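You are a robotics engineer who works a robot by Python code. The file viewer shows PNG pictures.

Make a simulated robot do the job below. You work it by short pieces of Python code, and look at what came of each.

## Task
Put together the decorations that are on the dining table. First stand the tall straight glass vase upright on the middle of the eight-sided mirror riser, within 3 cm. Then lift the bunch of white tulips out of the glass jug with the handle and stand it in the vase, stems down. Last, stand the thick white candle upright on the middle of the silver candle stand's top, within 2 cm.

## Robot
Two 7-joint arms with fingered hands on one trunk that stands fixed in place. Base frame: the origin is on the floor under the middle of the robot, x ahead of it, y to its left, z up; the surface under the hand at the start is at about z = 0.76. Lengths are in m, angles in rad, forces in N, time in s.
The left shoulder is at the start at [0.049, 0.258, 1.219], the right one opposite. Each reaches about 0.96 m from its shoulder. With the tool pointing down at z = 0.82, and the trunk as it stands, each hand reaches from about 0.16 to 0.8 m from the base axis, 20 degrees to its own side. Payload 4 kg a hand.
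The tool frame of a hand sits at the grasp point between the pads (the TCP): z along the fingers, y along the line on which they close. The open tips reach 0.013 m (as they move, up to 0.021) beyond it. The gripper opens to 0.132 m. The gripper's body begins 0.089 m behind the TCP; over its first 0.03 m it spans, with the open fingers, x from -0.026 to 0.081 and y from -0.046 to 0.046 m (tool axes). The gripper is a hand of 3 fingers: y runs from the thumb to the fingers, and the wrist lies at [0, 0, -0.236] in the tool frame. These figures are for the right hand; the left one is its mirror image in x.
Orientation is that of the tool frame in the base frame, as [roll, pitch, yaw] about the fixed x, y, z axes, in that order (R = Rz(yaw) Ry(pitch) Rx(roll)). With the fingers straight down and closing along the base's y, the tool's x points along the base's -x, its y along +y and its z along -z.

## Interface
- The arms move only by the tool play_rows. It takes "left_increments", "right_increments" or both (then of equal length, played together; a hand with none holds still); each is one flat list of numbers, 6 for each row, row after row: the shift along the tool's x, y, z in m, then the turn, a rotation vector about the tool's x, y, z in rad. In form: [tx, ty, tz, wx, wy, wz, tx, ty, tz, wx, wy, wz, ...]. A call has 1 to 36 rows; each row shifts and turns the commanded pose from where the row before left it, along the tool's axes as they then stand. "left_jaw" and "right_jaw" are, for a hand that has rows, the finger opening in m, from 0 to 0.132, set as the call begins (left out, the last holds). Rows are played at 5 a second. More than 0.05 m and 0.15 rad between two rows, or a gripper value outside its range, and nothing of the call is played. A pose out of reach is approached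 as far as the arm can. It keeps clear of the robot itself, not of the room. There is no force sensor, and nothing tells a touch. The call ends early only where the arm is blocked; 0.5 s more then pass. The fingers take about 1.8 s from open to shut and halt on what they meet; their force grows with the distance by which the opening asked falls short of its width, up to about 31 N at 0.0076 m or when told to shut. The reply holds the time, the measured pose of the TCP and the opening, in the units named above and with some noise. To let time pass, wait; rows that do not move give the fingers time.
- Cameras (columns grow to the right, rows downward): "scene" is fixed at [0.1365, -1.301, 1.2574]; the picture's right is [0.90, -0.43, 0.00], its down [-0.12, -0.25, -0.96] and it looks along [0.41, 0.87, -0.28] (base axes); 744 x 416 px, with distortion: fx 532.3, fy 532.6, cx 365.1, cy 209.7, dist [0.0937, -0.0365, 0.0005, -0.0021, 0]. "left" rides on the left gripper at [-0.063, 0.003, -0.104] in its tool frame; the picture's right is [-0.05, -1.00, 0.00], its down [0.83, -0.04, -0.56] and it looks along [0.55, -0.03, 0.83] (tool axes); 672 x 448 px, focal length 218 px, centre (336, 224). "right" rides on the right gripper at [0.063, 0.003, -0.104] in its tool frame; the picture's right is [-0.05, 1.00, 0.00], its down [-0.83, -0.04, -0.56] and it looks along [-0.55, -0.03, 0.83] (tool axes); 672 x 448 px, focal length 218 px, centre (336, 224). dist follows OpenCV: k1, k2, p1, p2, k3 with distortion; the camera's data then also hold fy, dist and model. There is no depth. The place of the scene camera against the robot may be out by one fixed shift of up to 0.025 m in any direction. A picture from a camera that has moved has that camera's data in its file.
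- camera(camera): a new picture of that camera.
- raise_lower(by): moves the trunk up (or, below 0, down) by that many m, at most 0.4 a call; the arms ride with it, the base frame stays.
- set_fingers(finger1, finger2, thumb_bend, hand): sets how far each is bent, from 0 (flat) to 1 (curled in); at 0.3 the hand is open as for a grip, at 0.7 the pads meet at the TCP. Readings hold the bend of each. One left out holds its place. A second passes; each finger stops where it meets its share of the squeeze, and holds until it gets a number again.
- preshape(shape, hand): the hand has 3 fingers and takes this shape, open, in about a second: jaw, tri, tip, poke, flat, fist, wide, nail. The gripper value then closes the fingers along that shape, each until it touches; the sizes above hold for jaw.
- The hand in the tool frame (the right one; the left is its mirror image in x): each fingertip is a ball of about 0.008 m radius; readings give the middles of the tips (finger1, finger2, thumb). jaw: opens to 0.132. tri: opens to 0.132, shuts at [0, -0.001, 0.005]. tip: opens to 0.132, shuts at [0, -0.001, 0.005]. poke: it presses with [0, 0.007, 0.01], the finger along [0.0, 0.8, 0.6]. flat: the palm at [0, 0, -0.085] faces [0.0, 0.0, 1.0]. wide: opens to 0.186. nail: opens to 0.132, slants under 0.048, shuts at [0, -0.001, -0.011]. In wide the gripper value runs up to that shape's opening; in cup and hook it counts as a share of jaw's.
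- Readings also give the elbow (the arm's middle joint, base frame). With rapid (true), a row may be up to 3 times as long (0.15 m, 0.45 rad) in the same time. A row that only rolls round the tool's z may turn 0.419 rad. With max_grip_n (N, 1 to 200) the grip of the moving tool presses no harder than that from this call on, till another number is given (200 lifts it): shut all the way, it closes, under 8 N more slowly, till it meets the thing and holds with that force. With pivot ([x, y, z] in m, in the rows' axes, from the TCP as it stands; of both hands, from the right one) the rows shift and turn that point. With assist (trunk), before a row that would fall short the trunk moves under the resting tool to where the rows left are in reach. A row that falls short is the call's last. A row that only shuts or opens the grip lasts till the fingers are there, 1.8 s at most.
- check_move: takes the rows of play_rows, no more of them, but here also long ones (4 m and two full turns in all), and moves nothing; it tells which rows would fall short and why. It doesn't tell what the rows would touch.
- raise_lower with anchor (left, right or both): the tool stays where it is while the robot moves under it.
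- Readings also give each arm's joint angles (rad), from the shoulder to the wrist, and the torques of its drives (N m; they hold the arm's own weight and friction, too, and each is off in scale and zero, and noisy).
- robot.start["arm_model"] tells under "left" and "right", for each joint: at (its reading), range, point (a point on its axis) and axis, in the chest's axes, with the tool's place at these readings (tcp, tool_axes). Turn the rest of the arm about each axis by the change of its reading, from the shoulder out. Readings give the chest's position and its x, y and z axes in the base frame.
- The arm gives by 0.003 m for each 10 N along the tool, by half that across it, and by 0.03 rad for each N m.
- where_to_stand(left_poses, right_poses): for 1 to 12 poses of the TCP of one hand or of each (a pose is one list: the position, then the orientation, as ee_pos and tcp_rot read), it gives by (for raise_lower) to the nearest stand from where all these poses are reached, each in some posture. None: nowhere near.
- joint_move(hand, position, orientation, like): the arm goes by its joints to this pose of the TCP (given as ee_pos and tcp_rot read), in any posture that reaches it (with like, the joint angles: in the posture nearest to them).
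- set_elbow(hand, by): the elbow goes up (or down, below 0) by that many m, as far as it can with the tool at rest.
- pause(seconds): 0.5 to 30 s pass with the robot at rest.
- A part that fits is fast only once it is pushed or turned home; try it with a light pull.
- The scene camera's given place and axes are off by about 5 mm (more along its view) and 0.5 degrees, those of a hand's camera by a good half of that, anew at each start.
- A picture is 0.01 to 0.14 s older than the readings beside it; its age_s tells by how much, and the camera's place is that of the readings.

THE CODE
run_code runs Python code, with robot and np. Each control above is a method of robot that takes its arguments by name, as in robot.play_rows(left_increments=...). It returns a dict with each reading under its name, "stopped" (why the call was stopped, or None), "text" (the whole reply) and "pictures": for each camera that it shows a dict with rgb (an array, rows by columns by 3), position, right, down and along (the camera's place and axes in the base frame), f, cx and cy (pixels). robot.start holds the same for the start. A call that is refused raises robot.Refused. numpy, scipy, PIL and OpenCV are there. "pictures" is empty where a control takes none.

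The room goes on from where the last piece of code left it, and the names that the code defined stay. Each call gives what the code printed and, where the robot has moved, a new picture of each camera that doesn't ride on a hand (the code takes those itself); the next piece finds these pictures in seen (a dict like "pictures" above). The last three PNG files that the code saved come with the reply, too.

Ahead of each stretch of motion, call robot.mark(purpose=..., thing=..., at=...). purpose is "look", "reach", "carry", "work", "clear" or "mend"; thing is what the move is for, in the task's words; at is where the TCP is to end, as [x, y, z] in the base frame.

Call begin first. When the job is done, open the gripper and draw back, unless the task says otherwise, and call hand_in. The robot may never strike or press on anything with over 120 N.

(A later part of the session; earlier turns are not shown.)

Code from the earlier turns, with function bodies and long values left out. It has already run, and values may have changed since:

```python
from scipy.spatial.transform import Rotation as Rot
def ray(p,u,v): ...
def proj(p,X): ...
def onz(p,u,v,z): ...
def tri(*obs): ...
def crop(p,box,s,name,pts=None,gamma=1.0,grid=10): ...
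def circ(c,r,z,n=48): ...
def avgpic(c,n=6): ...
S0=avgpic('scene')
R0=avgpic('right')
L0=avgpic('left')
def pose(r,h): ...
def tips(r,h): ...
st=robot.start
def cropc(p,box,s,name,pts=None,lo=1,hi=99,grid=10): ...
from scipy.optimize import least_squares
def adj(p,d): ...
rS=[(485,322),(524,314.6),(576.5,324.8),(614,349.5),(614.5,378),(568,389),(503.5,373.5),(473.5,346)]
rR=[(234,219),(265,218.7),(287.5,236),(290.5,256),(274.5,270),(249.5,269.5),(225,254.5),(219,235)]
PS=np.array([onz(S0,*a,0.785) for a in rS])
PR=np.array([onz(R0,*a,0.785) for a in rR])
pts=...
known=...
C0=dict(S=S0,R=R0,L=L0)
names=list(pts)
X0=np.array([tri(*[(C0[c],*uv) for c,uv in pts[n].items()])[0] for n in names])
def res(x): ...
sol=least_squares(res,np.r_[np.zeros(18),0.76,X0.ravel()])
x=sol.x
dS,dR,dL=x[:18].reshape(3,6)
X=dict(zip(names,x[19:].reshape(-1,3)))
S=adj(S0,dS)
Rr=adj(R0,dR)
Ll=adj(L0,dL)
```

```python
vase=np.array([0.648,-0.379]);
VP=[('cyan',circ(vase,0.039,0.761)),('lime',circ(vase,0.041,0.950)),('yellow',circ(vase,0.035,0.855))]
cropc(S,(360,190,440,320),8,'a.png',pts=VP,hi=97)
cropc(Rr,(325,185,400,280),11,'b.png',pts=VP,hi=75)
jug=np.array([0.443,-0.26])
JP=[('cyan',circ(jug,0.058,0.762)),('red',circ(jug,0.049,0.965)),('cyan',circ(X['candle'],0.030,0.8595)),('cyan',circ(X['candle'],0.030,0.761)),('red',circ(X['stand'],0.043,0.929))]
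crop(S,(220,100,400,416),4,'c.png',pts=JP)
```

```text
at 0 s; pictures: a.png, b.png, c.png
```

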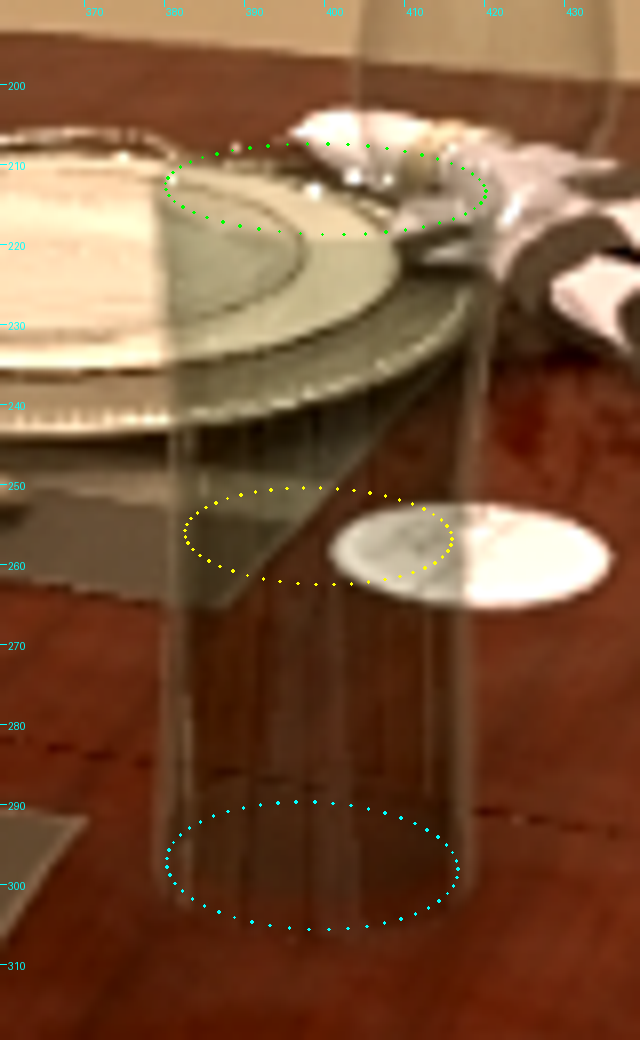

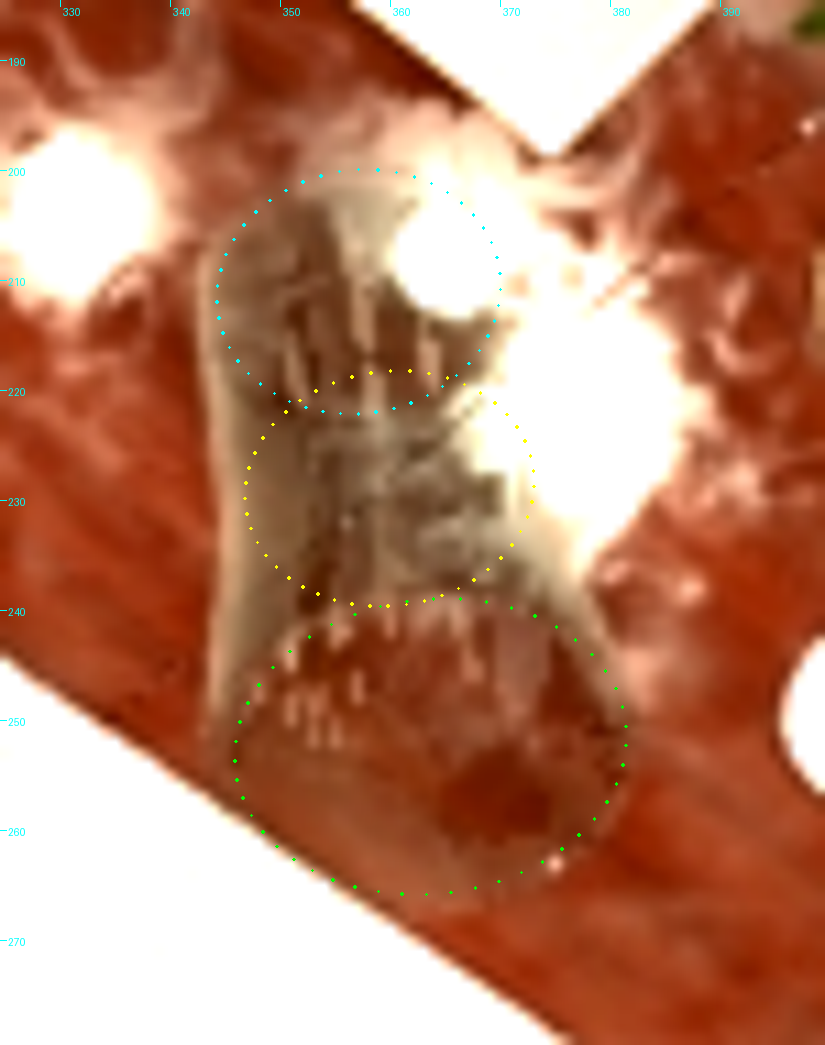

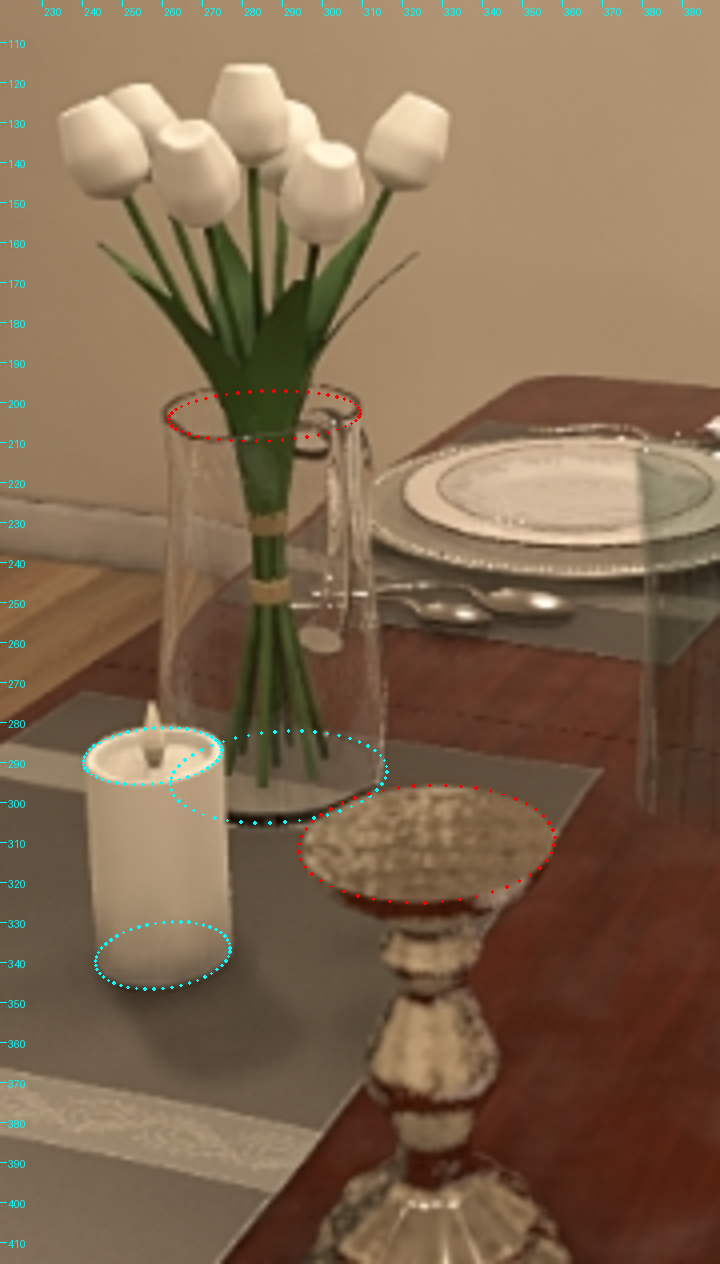

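```python
import itertools
hS=[(245.5,137.1),(255.5,132),(268.5,143.1),(282,128.5),(291,136.5),(300,148),(321.5,135)]
hL=[(498,81),(625,17),(625,119),(573,140),(592,189),(472,173),(496,198)]
hR=[(525,145),(552,171),(424,168),(416,212),(452,256)]
for a in hS:
    out=[]
    for b in hL:
        P,e=tri((S,*a),(Ll,*b))
        if e[0]<0.006 and 1.05<P[2]<1.15:
            dr=np.linalg.norm(np.array(hR)-proj(Rr,P)[0],axis=1).min()
            out.append((b,P.round(3),round(e[0],4),round(dr,1),proj(Rr,P)[0].round()))
    print(a);[print('    ',o) for o in out]
print('leaves')
for a in [(244,160.5),(324,162.5),(295,169.5),(274,155),(313,150)]:
    for b in [(516,188),(520,38),(446,119.5),(595,58),(562,115),(545,134)]:
        P,e=tri((S,*a),(Ll,*b))
        if e[0]<0.005 and 1.0<P[2]<1.1: print(a,b,P.round(3),round(e[0],4),proj(Rr,P)[0].round())
AM=robot.start['arm_model']
def fk(q,h='right',r=None):
    r=r or robot.start
    m=AM[h];T=np.eye(4);P=[]
    for i in range(7):
        p=np.array(m['point'][i]);P.append(T[:3,:3]@p+T[:3,3])
        R=Rot.from_rotvec(np.array(m['axis'][i])/np.linalg.norm(m['axis'][i])*(q[i]-m['at'][i])).as_matrix()
        Ti=np.eye(4);Ti[:3,:3]=R;Ti[:3,3]=p-R@p;T=T@Ti
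    tcp=T[:3,:3]@m['tcp']+T[:3,3];Rt=T[:3,:3]@np.array(m['tool_axes']).T
    Cc=np.array(r['chest axes']).T;c=np.array(r['chest position'])
    return Cc@tcp+c,Cc@Rt,np.array(P)@Cc.T+c
print(fk(st['right_joint angles']))
```

```text
(245.5, 137.1)
     ((496, 198), array([ 0.375, -0.24 ,  1.103]), 0.0014, np.float64(2.6), array([523., 144.]))
(255.5, 132)
     ((472, 173), array([ 0.403, -0.2  ,  1.107]), 0.0, np.float64(0.2), array([552., 171.]))
(268.5, 143.1)
     ((592, 189), array([ 0.392, -0.335,  1.104]), 0.0003, np.float64(1.5), array([424., 167.]))
(282, 128.5)
     ((573, 140), array([ 0.441, -0.265,  1.12 ]), 0.0005, np.float64(56.2), array([485., 210.]))
(291, 136.5)
     ((498, 81), array([ 0.479, -0.199,  1.093]), 0.0002, np.float64(63.7), array([515., 223.]))
(300, 148)
     ((625, 119), array([ 0.455, -0.332,  1.091]), 0.0017, np.float64(1.4), array([415., 211.]))
(321.5, 135)
     ((625, 17), array([ 0.522, -0.266,  1.102]), 0.0006, np.float64(5.9), array([458., 255.]))
leaves
(324, 162.5) (595, 58) [ 0.507 -0.31   1.053] 0.0034 [417. 227.]
(295, 169.5) (562, 115) [ 0.451 -0.313  1.046] 0.0028 [419. 192.]
(274, 155) (446, 119.5) [ 0.444 -0.184  1.053] 0.0006 [517. 185.]
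(313, 150) (520, 38) [ 0.515 -0.223  1.064] 0.0035 [476. 233.]
(313, 150) (595, 58) [ 0.499 -0.284  1.077] 0.0021 [441. 231.]
(array([ 0.36672988, -0.4247435 ,  1.22941478]), array([[-1.00000800e+00, -4.26560913e-04,  3.61825371e-04],
       [-4.39284625e-04,  1.00000631e+00,  2.52855524e-04],
       [-3.63313569e-04,  2.64328525e-04, -1.00001406e+00]]), array([[ 0.04938627, -0.18418723,  1.21913207],
       [ 0.04942475, -0.25768761,  1.21918364],
       [ 0.03807671, -0.35207095,  1.25589208],
       [ 0.04057573, -0.5709835 ,  1.35361068],
       [ 0.15472976, -0.56279594,  1.39921525],
       [ 0.36662438, -0.42488864,  1.46572162],
       [ 0.36673851, -0.42481512,  1.41071369]]))
at 0 s; pictures: none, as the robot has not moved
```

```python
from scipy.spatial.transform import Slerp
def Rside(yaw,pitch,camup=False):
    y,p=np.radians([yaw,pitch])
    z=np.array([np.cos(y)*np.cos(p),np.sin(y)*np.cos(p),-np.sin(p)])
    yy=np.array([-np.sin(y),np.cos(y),0.])
    if camup: yy=-yy
    return np.stack([np.cross(yy,z),yy,z],1)
rng=np.array(AM['right']['range'])
def err(q,p,R,r=None):
    a,B,_=fk(q,r=r);return np.r_[p-a,0.3*Rot.from_matrix(R@B.T).as_rotvec()]
def ik(q0,p,R,r=None):
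    q=np.array(q0,float)
    for it in range(25):
        e=err(q,p,R,r)
        if np.linalg.norm(e)<2e-4:break
        J=np.stack([(e-err(q+1e-4*np.eye(7)[i],p,R,r))/1e-4 for i in range(7)],1)
        q=np.clip(q+J.T@np.linalg.solve(J@J.T+1e-4*np.eye(6),e),rng[:,0]+.02,rng[:,1]-.02)
    return q,np.linalg.norm(err(q,p,R,r))
def lin(A,B,dp=0.04,dr=0.12):
    n=int(np.ceil(max(np.linalg.norm(B[0]-A[0])/dp,Rot.from_matrix(A[1].T@B[1]).magnitude()/dr,1)))
    s=Slerp([0,1],Rot.from_matrix([A[1],B[1]]))
    return [(A[0]+(B[0]-A[0])*t,s(t).as_matrix()) for t in np.arange(1,n+1)/n]
V=np.array([0.649,-0.380]);RS=np.array([0.7405,-0.7035]);J=np.array([0.442,-0.261]);CA=X['candle'][:2];ST=X['stand'][:2]
def P3(a,z):return np.array([a[0],a[1],z])
def sim(keys,q=None):
    q=np.array(st['right_joint angles']) if q is None else q;cur=fk(q)[:2]
    for name,p,R in keys:
        me=0
        for a,B in lin(cur,(p,R)):
            q,e=ik(q,a,B);me=max(me,e)
        cur=(p,R);P=fk(q)[2]
        print(f'{name:8s}',q.round(2),'err %.3f'%me,'elbow',P[3].round(2),'wrist',P[5].round(2))
for pv,yv,yr,pt,yt,yt2 in [(20,25,-15,15,35,-15),(30,20,-20,15,30,-20)]:
    print(pv,yv,yr,pt,yt,yt2)
    sim([('pre',P3(V,0.89)-0.12*Rside(yv,pv)[:,2],Rside(yv,pv)),('vase',P3(V,0.89),Rside(yv,pv)),('riser',P3(RS,0.924),Rside(yr,pv)),
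     ('back',P3(RS,0.924)-0.12*Rside(yr,pv)[:,2],Rside(yr,pv)),
     ('pretul',P3(J,0.99)-0.12*Rside(yt,pt)[:,2],Rside(yt,pt)),('tul',P3(J,0.99),Rside(yt,pt)),('lift',P3(J,1.22),Rside(yt,pt)),('over',P3(RS,1.24),Rside(yt2,pt)),('in',P3(RS,1.03),Rside(yt2,pt)),
     ('back',P3(RS,1.03)-0.14*Rside(yt2,pt)[:,2],Rside(yt2,pt)),('precan',P3(CA,0.95),Rside(0,80)),('can',P3(CA,0.83),Rside(0,80)),('stand',P3(ST,1.0),Rside(-20,80))])
```

```text
20 25 -15 15 35 -15
pre      [ 2.31  1.94 -2.55  2.04  0.07  0.11 -0.61] err 0.144 elbow [-0.02 -0.58  1.14] wrist [ 0.35 -0.54  1.1 ]
vase     [ 1.87  1.27 -2.37  1.88  2.08  0.31 -2.14] err 0.468 elbow [ 0.17 -0.58  1.22] wrist [ 0.45 -0.47  0.97]
riser    [ 1.89  1.05 -2.46  1.15  2.65  0.29 -2.12] err 0.000 elbow [ 0.24 -0.54  1.23] wrist [ 0.53 -0.65  1.01]
back     [-0.28  1.69  0.01  1.63  2.84  0.3  -2.98] err 0.110 elbow [ 0.09 -0.59  1.25] wrist [ 0.42 -0.63  1.05]
pretul   [ 0.62  2.38 -1.56  2.49  1.1   0.69 -1.63] err 0.166 elbow [-0.06 -0.51  1.42] wrist [ 0.15 -0.56  1.1 ]
tul      [ 1.01  1.86 -1.44  2.49  2.24  0.28 -2.53] err 0.173 elbow [-0.   -0.59  1.27] wrist [ 0.27 -0.44  1.04]
lift     [ 1.02  2.31 -0.55  2.49  2.84 -0.1  -2.27] err 0.157 elbow [-0.1  -0.52  1.38] wrist [ 0.27 -0.45  1.33]
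over     [-0.38  2.41 -0.07  1.33  2.84  0.09 -1.89] err 0.082 elbow [ 0.2  -0.49  1.43] wrist [ 0.52 -0.64  1.3 ]
in       [-0.82  2.19  0.21  1.32  2.65  0.39 -1.92] err 0.000 elbow [ 0.23 -0.53  1.31] wrist [ 0.52 -0.64  1.09]
back     [-0.1   2.15 -0.39  1.87  2.74  0.52 -2.09] err 0.000 elbow [ 0.11 -0.55  1.39] wrist [ 0.39 -0.61  1.13]
precan   [-0.07  2.55 -0.43  2.49  2.14 -0.12 -1.07] err 0.136 elbow [ 0.13 -0.46  1.48] wrist [ 0.32 -0.45  1.15]
can      [-0.61  2.55 -0.24  2.42  2.84  0.22 -1.71] err 0.133 elbow [ 0.26 -0.45  1.41] wrist [ 0.27 -0.42  1.03]
stand    [ 0.09  2.44 -0.7   1.93  2.42 -0.66 -1.53] err 0.101 elbow [ 0.08 -0.49  1.46] wrist [ 0.33 -0.66  1.23]
30 20 -20 15 30 -20
pre      [ 1.64  1.71 -2.06  1.96 -0.86  0.05  0.62] err 0.000 elbow [ 0.03 -0.6   1.21] wrist [ 0.36 -0.49  1.07]
vase     [ 1.07  1.34 -1.49  1.63 -1.07  0.02  0.87] err 0.047 elbow [ 0.14 -0.58  1.16] wrist [ 0.46 -0.45  1.01]
riser    [ 1.72  1.12 -2.33  0.96 -0.55 -0.05  1.06] err 0.000 elbow [ 0.22 -0.55  1.2 ] wrist [ 0.55 -0.63  1.04]
back     [ 2.21  1.54 -2.55  1.67  0.24 -0.43 -0.05] err 0.001 elbow [ 0.09 -0.6   1.21] wrist [ 0.45 -0.6   1.1 ]
pretul   [ 1.75  2.55 -2.44  2.49 -0.51  0.34 -0.37] err 0.048 elbow [-0.22 -0.47  1.18] wrist [ 0.14 -0.45  1.07]
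tul      [ 2.19  2.14 -2.55  2.38 -1.08  0.02  0.35] err 0.100 elbow [-0.08 -0.55  1.12] wrist [ 0.25 -0.4   1.1 ]
lift     [ 1.22  2.12 -1.11  2.49 -0.82  0.12  0.99] err 0.046 elbow [-0.08 -0.56  1.3 ] wrist [ 0.25 -0.39  1.28]
over     [-0.37  2.16 -0.05  1.23 -0.41 -0.06  1.14] err 0.000 elbow [ 0.16 -0.54  1.37] wrist [ 0.53 -0.63  1.3 ]
in       [-1.06  1.95  0.52  1.12 -0.82 -0.27  1.32] err 0.000 elbow [ 0.19 -0.57  1.25] wrist [ 0.53 -0.63  1.09]
back     [-0.55  1.28  0.44  1.84 -0.04 -0.49 -0.14] err 0.000 elbow [ 0.02 -0.59  1.14] wrist [ 0.4  -0.58  1.13]
precan   [-1.11  1.13  1.08  2.49  1.24 -1.48 -0.9 ] err 0.085 elbow [-0.06 -0.58  1.16] wrist [ 0.31 -0.48  1.17]
can      [-1.13  1.23  0.66  2.49  0.88 -1.19 -0.82] err 0.070 elbow [-0.03 -0.58  1.17] wrist [ 0.3  -0.42  1.06]
stand    [-0.93  1.16  1.22  1.99  1.38 -1.61 -1.19] err 0.000 elbow [-0.04 -0.58  1.16] wrist [ 0.33 -0.66  1.23]
at 0 s; pictures: none, as the robot has not moved
```

```python
def rows(cur,poses):
    out=[];p,R=cur
    for a,B in poses:
        out+=list(R.T@(a-p))+list(Rot.from_matrix(R.T@B).as_rotvec());p,R=a,B
    return [float(v) for v in out]
def G(c,z,yaw,pit,back=0,camup=False):
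    R=Rside(yaw,pit,camup);return (P3(c,z)-back*R[:,2],R)
cmd=pose(st,'right')
def chk(keys):
    r=robot.check_move(right_increments=rows(cmd,keys));print(r['text'] if isinstance(r,dict) else r);return r
r=chk([G(V,0.89,20,25,0.12),G(V,0.89,20,25),G(V,0.95,20,25),G(RS,0.95,-15,25),G(RS,0.924,-15,25),G(RS,0.924,-15,25,0.12),
 G(J,0.99,60,15,0.13),G(J,0.99,60,15),G(J,1.22,60,15),G(RS,1.24,-10,15),G(RS,1.03,-10,15),G(RS,1.03,-10,15,0.14)])
print(r.keys())
```

```text
every row is in reach
right fingertips at the last pose, as now bent (base frame): [[0.62, -0.607, 1.055], [0.626, -0.608, 1.078], [0.597, -0.754, 1.067]]
dict_keys(['stopped', 'text', 'every row is in reach', 'right fingertips at the last pose, as now bent (base frame)', 'pictures'])
at 0 s; pictures: scene
```

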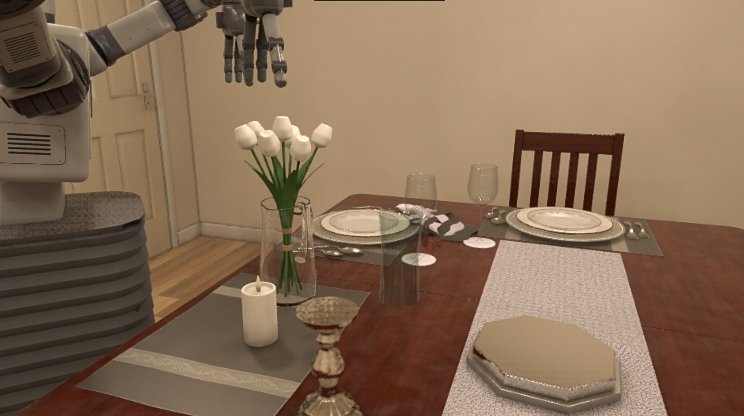

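```python
from scipy.interpolate import PchipInterpolator, CubicSpline
def W(p,yaw,pit): return np.array([p[0],p[1],p[2],yaw,pit],float)
def WG(c,z,yaw,pit,back=0): return W(G(c,z,yaw,pit,back)[0],yaw,pit)
def w2pose(w): return (np.array(w[:3]),Rside(w[3],w[4]))
def path(ws,vp=0.04,vr=0.12,acc=0.3,v0=0.3,v1=0.2,kind='pchip'):
    ws=np.array(ws,float)
    def cost(a,b):
        A,B=w2pose(a),w2pose(b)
        return max(np.linalg.norm(A[0]-B[0])/vp,Rot.from_matrix(A[1].T@B[1]).magnitude()/vr)
    t=np.r_[0,np.cumsum([cost(a,b) for a,b in zip(ws[:-1],ws[1:])])]
    f=PchipInterpolator(t,ws) if kind=='pchip' or len(ws)<3 else CubicSpline(t,ws,bc_type='natural')
    tt=np.linspace(0,t[-1],400);D=f(tt)
    s=np.r_[0,np.cumsum([cost(a,b) for a,b in zip(D[:-1],D[1:])])]
    v=np.minimum(1,np.minimum(np.sqrt(v0**2+2*acc*s),np.sqrt(v1**2+2*acc*(s[-1]-s))))
    T=np.r_[0,np.cumsum(np.diff(s)/((v[1:]+v[:-1])/2))]
    n=int(np.ceil(T[-1]))
    return f(np.interp(np.arange(1,n+1)/n*T[-1],T,tt))
heads=np.array([(0.375,-0.24,1.103),(0.403,-0.2,1.107),(0.392,-0.335,1.104),(0.441,-0.265,1.12),(0.479,-0.199,1.093),(0.455,-0.332,1.091),(0.522,-0.266,1.102)])
leaves=np.array([(0.507,-0.31,1.053),(0.451,-0.313,1.046),(0.444,-0.184,1.053),(0.515,-0.223,1.064),(0.37,-0.27,1.05)])
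def handpts(open_=0.132):
    h=open_/2;o=[]
    for z in np.linspace(-0.085,0.005,8):
        y=min(h+0.008,0.04+(z+0.085)/0.05*(h+0.008-0.04)) if h>0.032 else h+0.008+(0.04-h-0.008)*(0.005-z)/0.09
        for x in(-0.014,0.014): o.append((x,y,z,0.011))
        o.append((0,-y,z,0.012))
    for x in np.linspace(-0.016,0.071,5):
        for y in np.linspace(-0.036,0.036,4):
            for z in(-0.099,-0.125): o.append((x,y,z,0.011))
    for z in np.linspace(-0.17,-0.26,5): o.append((0,0,z,0.05))
    return np.array(o)
def dcyl(P,c,r,z0,z1):
    a=np.linalg.norm(P[:,:2]-c[:2],axis=1)-r;b=np.maximum(z0-P[:,2],P[:,2]-z1)
    return np.where((a<0)&(b<0),np.maximum(a,b),np.hypot(np.maximum(a,0),np.maximum(b,0)))
OB=dict(heads=lambda P:(np.linalg.norm(P[:,None]-heads,axis=2).min(1)-0.028),
 leaves=lambda P:np.linalg.norm(P[:,None]-leaves,axis=2).min(1)-0.005,
 jug=lambda P:dcyl(P,J,0.055,0.76,0.966),candle=lambda P:dcyl(P,CA,0.03,0.76,0.88),stand=lambda P:dcyl(P,ST,0.045,0.76,0.93),
 vase=lambda P:dcyl(P,V,0.043,0.76,0.95))
def clear(ws,open_=0.132,ob=None):
    H=handpts(open_);out={}
    for i,w in enumerate(ws):
        p,R=w2pose(w);P=p+H[:,:3]@R.T
        for k,f in (ob or OB).items():
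            d=(f(P)-H[:,3]).min()
            if k not in out or d<out[k][0]: out[k]=(round(float(d),3),i)
    return out
wc=W(st['right_ee_pos'],0,90)
YV,PV,ZV=30,20,0.89
p1=path([wc,W((0.47,-0.505,1.11),15,58),WG(V,ZV,YV,PV,0.11)],kind='cubic')
print(len(p1),clear(p1));print(p1.round(3))
print(clear(path([p1[-1],WG(V,ZV,YV,PV,-0.008)],vp=0.02)))
r=robot.check_move(right_increments=rows(cmd,[w2pose(w) for w in p1]));print(r['text'])
```

```text
13 {'heads': (0.055, 2), 'leaves': (0.086, 9), 'jug': (0.067, 12), 'candle': (0.06, 12), 'stand': (0.069, 12), 'vase': (0.066, 12)}
[[ 0.379 -0.437  1.217  1.351 87.222]
 [ 0.395 -0.453  1.201  3.596 82.593]
 [ 0.414 -0.472  1.18   6.52  76.51 ]
 [ 0.434 -0.488  1.158  9.45  70.3  ]
 [ 0.453 -0.499  1.134 12.315 64.06 ]
 [ 0.471 -0.505  1.109 15.095 57.782]
 [ 0.487 -0.504  1.082 17.774 51.46 ]
 [ 0.503 -0.496  1.052 20.365 45.102]
 [ 0.518 -0.484  1.022 22.886 38.715]
 [ 0.533 -0.468  0.99  25.354 32.307]
 [ 0.546 -0.451  0.96  27.62  26.329]
 [ 0.555 -0.438  0.939 29.17  22.21 ]
 [ 0.559 -0.432  0.928 30.    20.   ]]
{'heads': (0.117, 0), 'leaves': (0.107, 0), 'jug': (0.067, 1), 'candle': (0.063, 0), 'stand': (0.069, 0), 'vase': (0.018, 7)}
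every row is in reach
right fingertips at the last pose, as now bent (base frame): [[0.521, -0.367, 0.916], [0.528, -0.363, 0.939], [0.598, -0.494, 0.928]]
at 0 s; pictures: scene
```

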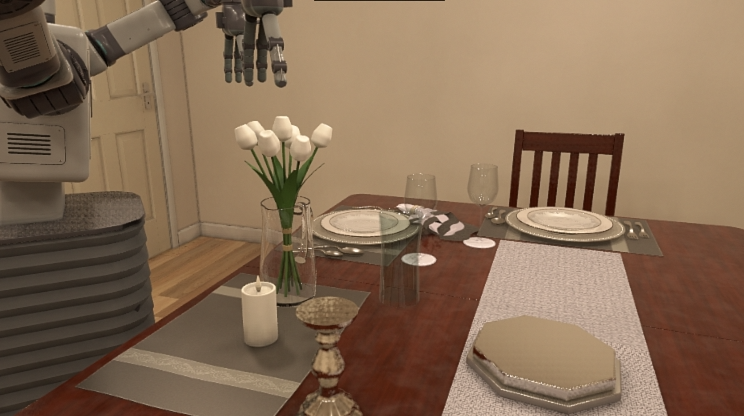

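```python
def show(r,h='right'):
    p,R=pose(r,h)
    print('t',r['t'],'stopped',r['stopped'],'pos',p,'dpos',(p-cmd[0]).round(4),'drot',Rot.from_matrix(R@cmd[1].T).as_rotvec().round(3),'w',r[h+'_gripper_width'],'bend',r[h+'_bend'])
    print(' q',r[h+'_joint angles'],'elbow',r[h+'_elbow'],'chest',r['chest position']);print(' tips',r[h+'_fingertips'],'tq',r[h+'_joint torques'])
def play(ws,**kw):
    global cmd,wc,last
    ps=[w2pose(w) for w in ws]
    r=robot.play_rows(right_increments=rows(cmd,ps),**kw)
    cmd=ps[-1];wc=np.array(ws[-1]);last=r;show(r);return r
PV=22
p1=path([wc,W((0.47,-0.505,1.11),15,58),WG(V,ZV,YV,PV,0.11)],kind='cubic',vp=0.035,vr=0.11)
robot.mark(purpose='reach',thing='tall straight glass vase',at=[float(V[0]),float(V[1]),ZV])
r=play(p1)
R1=adj(avgpic('right',4),dR)
VP=[('cyan',circ(V,0.042,0.761)),('lime',circ(V,0.044,0.950)),('yellow',circ(V,0.039,0.855))]
crop(R1,(0,0,672,448),2,'a.png',pts=VP,grid=50)
```

```text
t 4.2 stopped None pos [ 0.5601 -0.432   0.9327] dpos [-0.0006 -0.001   0.0015] drot [0.003 0.002 0.002] w 0.132 bend [0.3, 0.3, 0.3]
 q [1.99, 1.726, -2.482, 2.005, 0.515, 0.187, -0.908] elbow [0.0244, -0.597, 1.18] chest [0.0123, -0.0024, 1.2216]
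 tips [[0.0118, 0.0735, 0.005], [-0.0115, 0.074, 0.0057], [-0.0002, -0.0757, 0.0037]] tq [6.76, -4.94, 9.1, 1.86, -0.48, 0.58, 0.03]
at 4 s; pictures: scene, a.png
```

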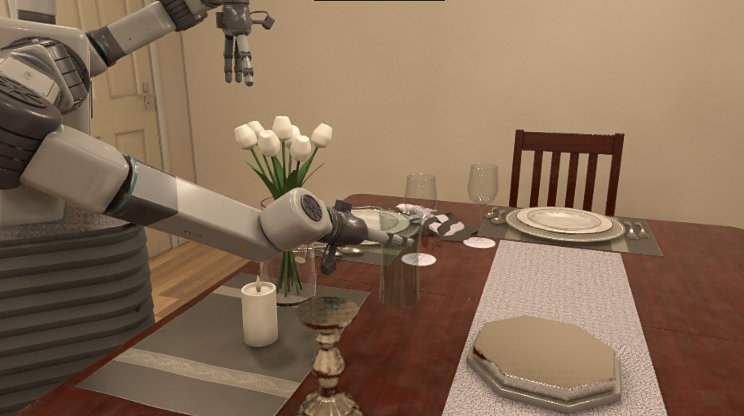

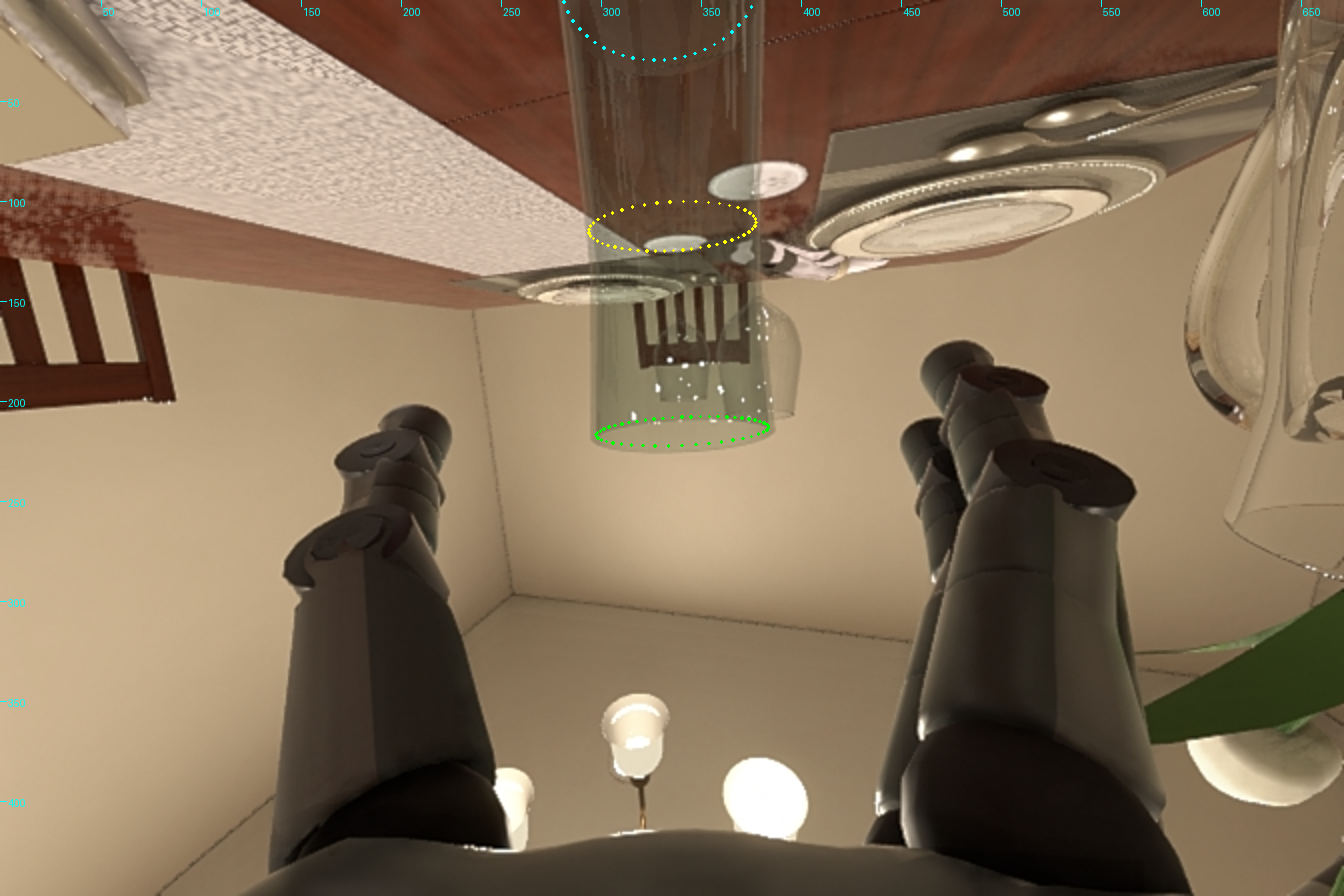

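```python
V=np.array([0.6487,-0.3793])
p2=path([wc,WG(V,ZV,YV,PV,-0.006)],vp=0.025,v1=0.15)
r=play(p2)
r=play([wc],right_jaw=0.0,max_grip_n=22)
R2=adj(avgpic('right',2),dR)
crop(R2,(0,0,672,448),2,'a.png',grid=50)
Sx=adj(avgpic('scene',3),dS)
crop(Sx,(300,170,460,330),6,'b.png',pts=VP)
```

```text
t 6.0 stopped None pos [ 0.6508 -0.3781  0.8901] dpos [-0.0027 -0.0016  0.0023] drot [0.003 0.002 0.004] w 0.132 bend [0.3, 0.3, 0.3]
 q [1.794, 1.3, -2.279, 1.871, 1.77, 0.215, -1.901] elbow [0.1615, -0.577, 1.2083] chest [0.0141, -0.0017, 1.2222]
 tips [[0.0118, 0.0735, 0.005], [-0.0115, 0.074, 0.0057], [-0.0002, -0.0757, 0.0037]] tq [13.76, -1.51, 9.09, 0.29, -0.63, 0.74, -0.04]
t 9.1 stopped None pos [ 0.6509 -0.3784  0.8901] dpos [-0.0026 -0.0019  0.0023] drot [0.003 0.004 0.004] w 0.0715 bend [0.49, 0.49, 0.48]
 q [1.796, 1.3, -2.281, 1.871, 1.772, 0.215, -1.901] elbow [0.1615, -0.577, 1.2083] chest [0.0142, -0.0018, 1.2222]
 tips [[0.0112, 0.0425, 0.0054], [-0.0124, 0.0421, 0.0045], [-0.0008, -0.0474, 0.0041]] tq [13.47, -1.75, 9.27, 0.05, -0.82, 0.71, 0.01]
at 9 s; pictures: scene, a.png, b.png
```

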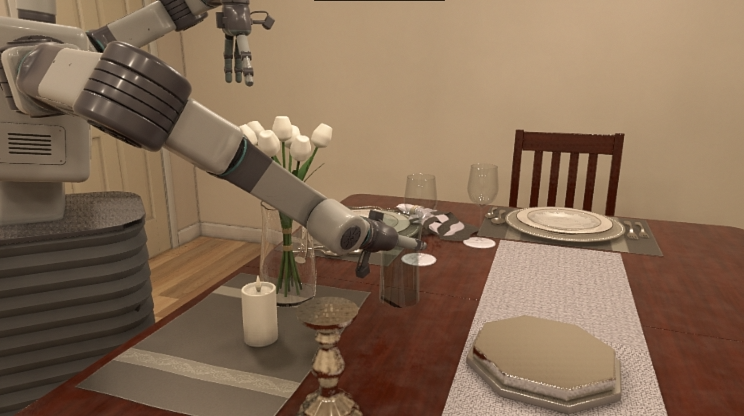

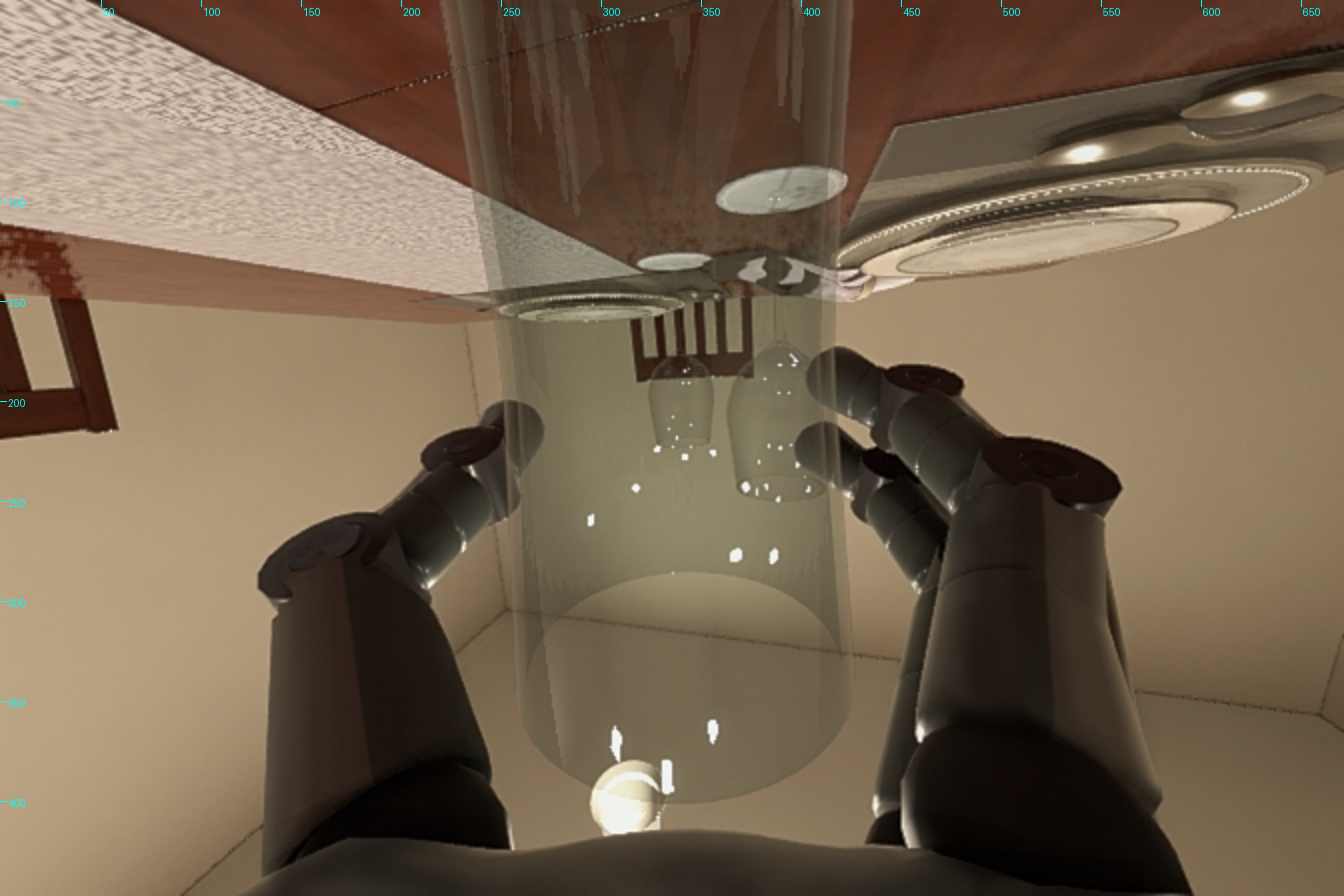

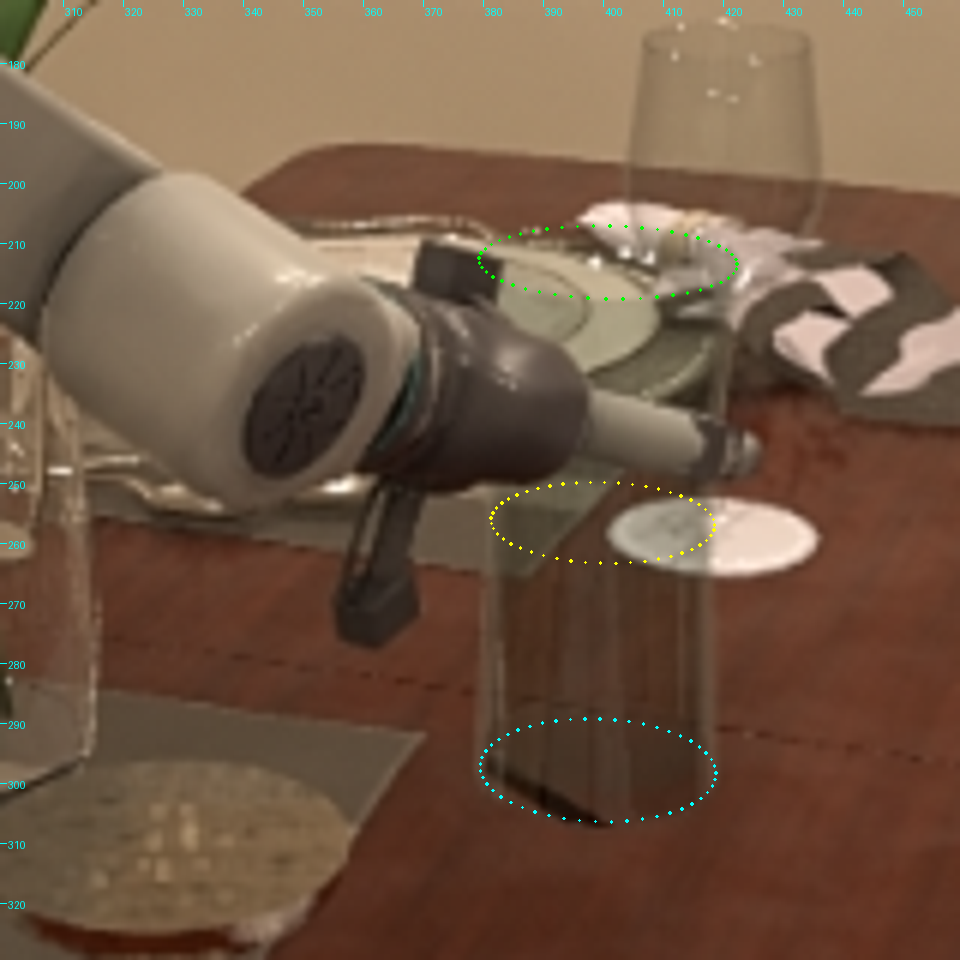

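```python
VP=[('cyan',circ(V,0.042,0.761)),('lime',circ(V,0.0452,0.952)),('yellow',circ(V,0.040,0.855)),('red',circ(V,0.0408,0.89))]
crop(R2,(180,0,500,448),3,'a.png',pts=VP,grid=20)
crop(R1,(250,0,420,250),5,'b.png',pts=VP,grid=20)
```

```text
at 9 s; pictures: a.png, b.png
```

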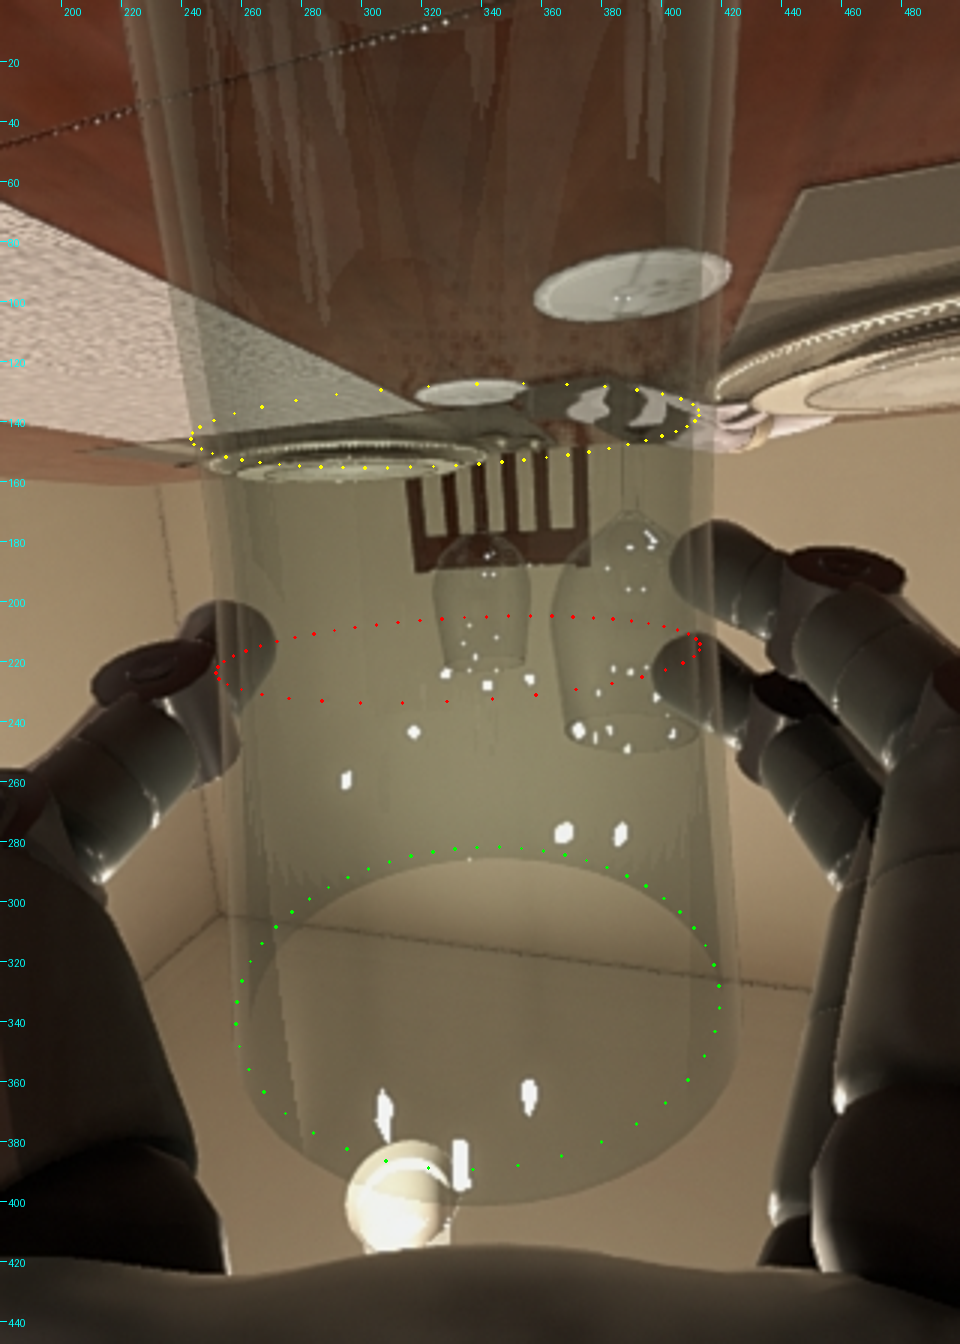

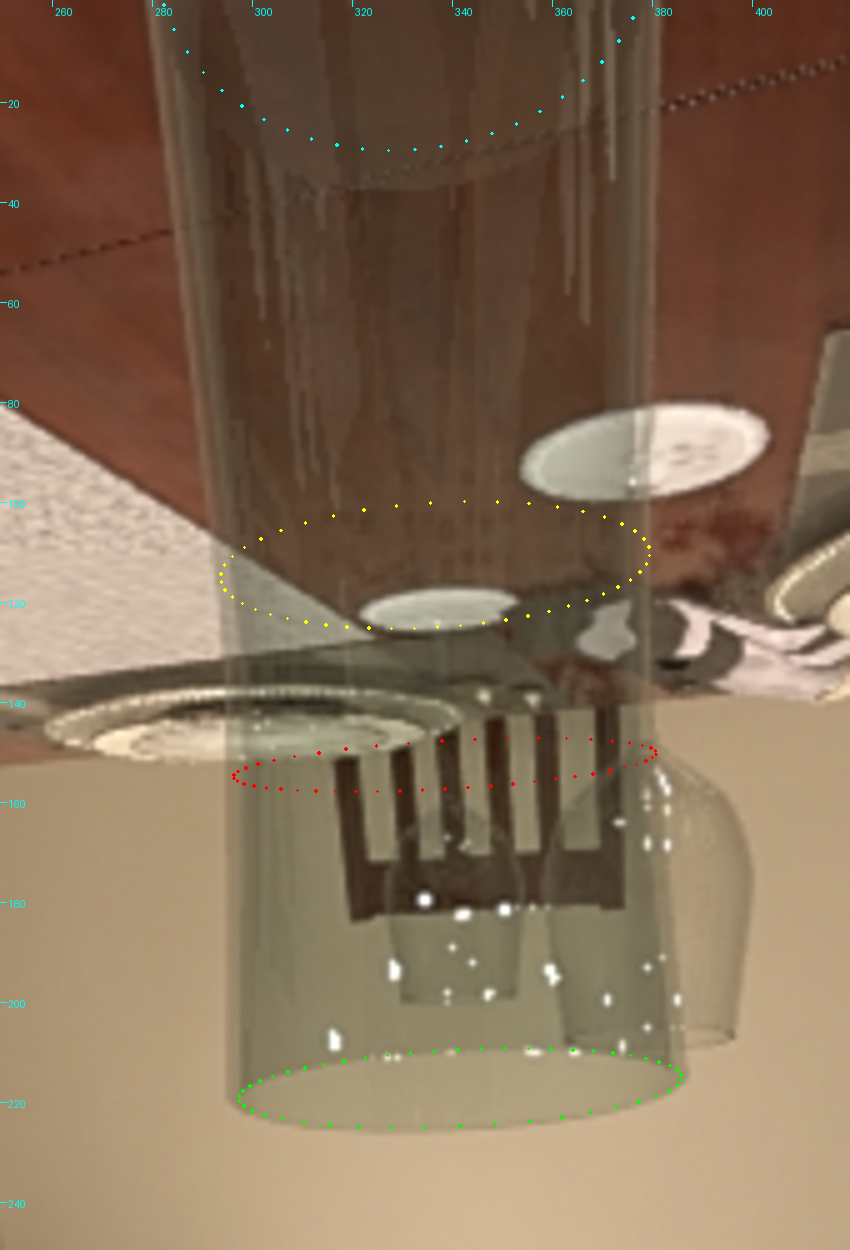

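```python
YR=-12
zg=wc[2]
def WO(c,z,yaw,pit,fwd):
    y=np.radians(yaw);return W((c[0]+fwd*np.cos(y),c[1]+fwd*np.sin(y),z),yaw,pit)
wa=wc.copy();wa[2]+=0.035
wend=WO(RS,zg+0.034+0.022,YR,PV,0.007)
wm=(wc+wend)/2;wm[2]=zg+0.085;wm[0]+=0.01
wb=wend.copy();wb[2]+=0.018;wb[:2]+=0.06*(wc-wend)[:2];wb[3]+=2
wa[:2]+=0.02*(wend-wc)[:2]
p3=path([wc,wa,wm,wb,wend],vp=0.028,vr=0.08,acc=0.15,v0=0.2,v1=0.2)
print(len(p3),{k:v for k,v in clear(p3,0.075).items() if k!='vase'})
robot.mark(purpose='carry',thing='tall straight glass vase',at=[float(wend[0]),float(wend[1]),float(zg+0.034)])
r=play(p3)
R3=adj(avgpic('right',3),dR);Sx=adj(avgpic('scene',4),dS)
dz=r['right_ee_pos'][2]-0.8901
VP=[('cyan',circ(RS,0.042,0.761+dz)),('lime',circ(RS,0.0452,0.952+dz)),('red',np.array([X[f'r{i}'] for i in range(8)]))]
crop(R3,(0,0,672,448),2,'a.png',pts=VP,grid=50)
crop(Sx,(450,180,650,416),5,'b.png',pts=VP)
```

```text
19 {'heads': (0.099, 2), 'leaves': (0.108, 2), 'jug': (0.104, 0), 'candle': (0.103, 0), 'stand': (0.1, 18)}
t 14.1 stopped None pos [ 0.7464 -0.7041  0.9461] dpos [-0.0009  0.0009  0.0023] drot [-0.001  0.004 -0.   ] w 0.071 bend [0.49, 0.49, 0.48]
 q [1.972, 1.086, -2.454, 1.159, 2.728, 0.157, -2.267] elbow [0.2274, -0.5513, 1.246] chest [0.0145, -0.003, 1.2249]
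 tips [[0.0112, 0.0425, 0.0054], [-0.0124, 0.0421, 0.0045], [-0.0008, -0.0474, 0.0041]] tq [20.87, -6.34, 9.17, -5.46, -0.87, 1.34, 0.01]
at 14 s; pictures: scene, a.png, b.png
```

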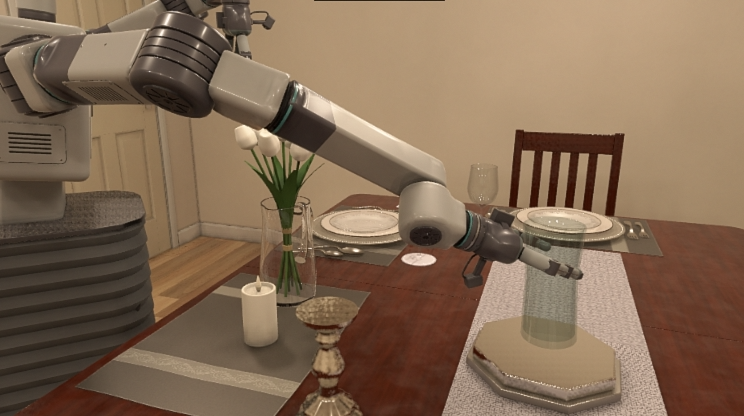

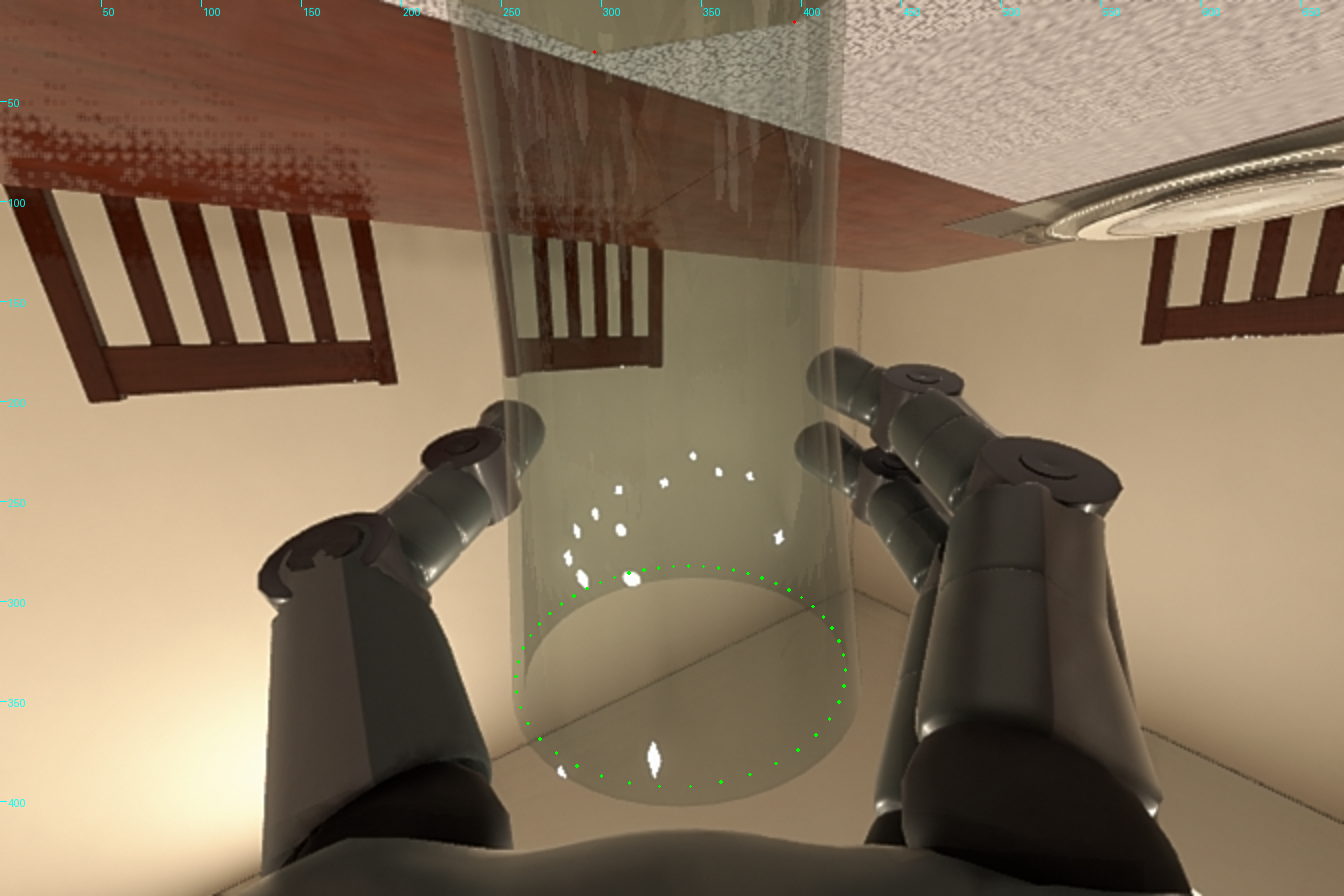

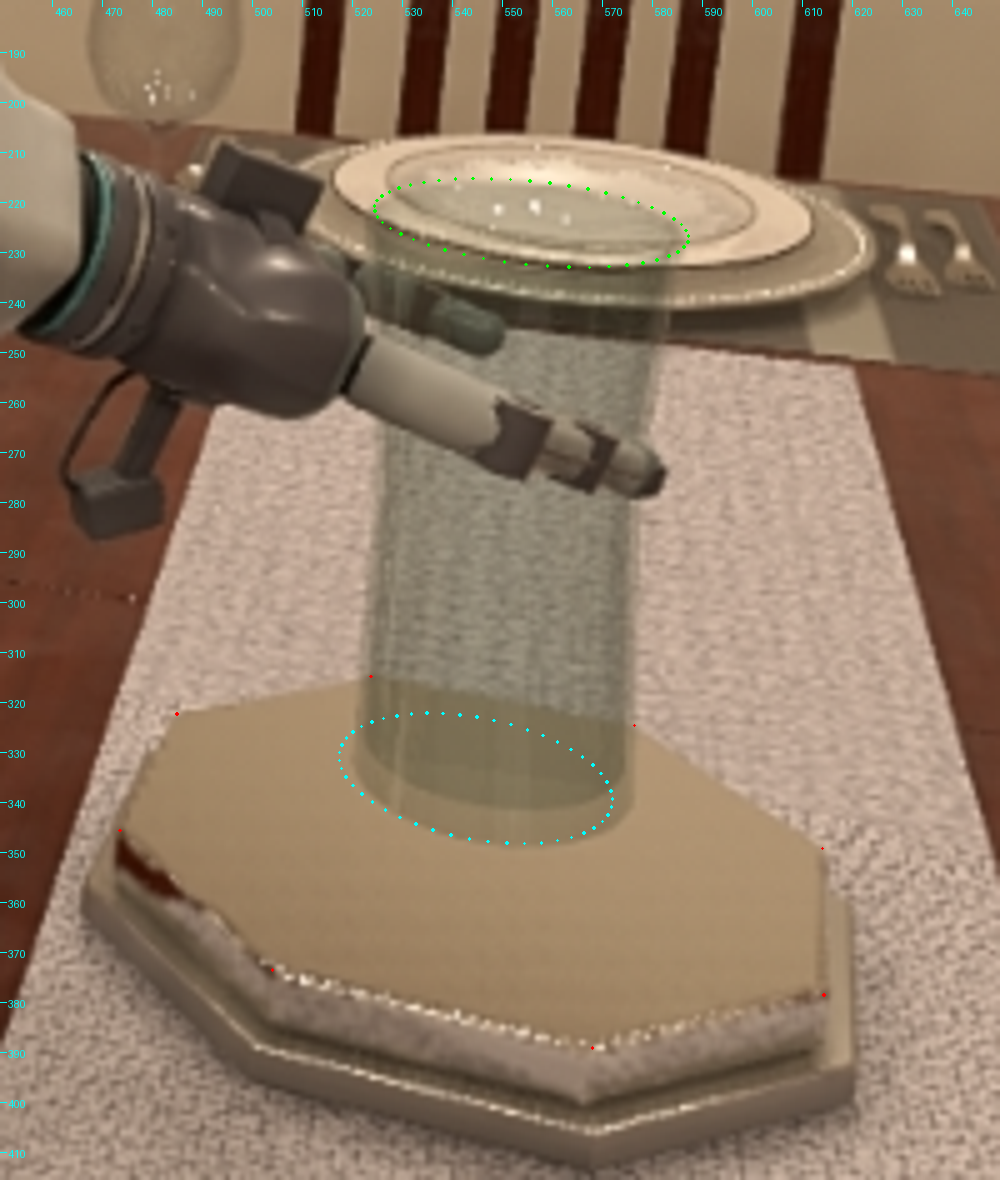

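```python
wd=WO(RS,zg+0.034-0.002,YR,24,0.006)
p4=path([wc,wd],vp=0.007,vr=0.02,acc=0.3,v0=0.5,v1=0.25)
r=play(p4)
Sx=adj(avgpic('scene',4),dS)
VP=[('cyan',circ(RS,0.042,0.794)),('lime',circ(RS,0.0452,0.985)),('red',np.array([X[f'r{i}'] for i in range(8)]))]
crop(Sx,(450,180,650,416),5,'b.png',pts=VP)
```

```text
t 15.4 stopped None pos [ 0.7463 -0.7039  0.9242] dpos [-0.0001  0.0008  0.0044] drot [ 0.    -0.007  0.002] w 0.071 bend [0.49, 0.5, 0.48]
 q [1.887, 1.068, -2.396, 1.114, 2.684, 0.143, -2.222] elbow [0.2307, -0.5441, 1.2356] chest [0.014, -0.0022, 1.2243]
 tips [[0.0112, 0.0425, 0.0054], [-0.0124, 0.0421, 0.0045], [-0.0008, -0.0474, 0.0041]] tq [15.97, -3.52, 7.07, -3.42, -0.59, 0.07, -0.02]
at 15 s; pictures: scene, b.png
```

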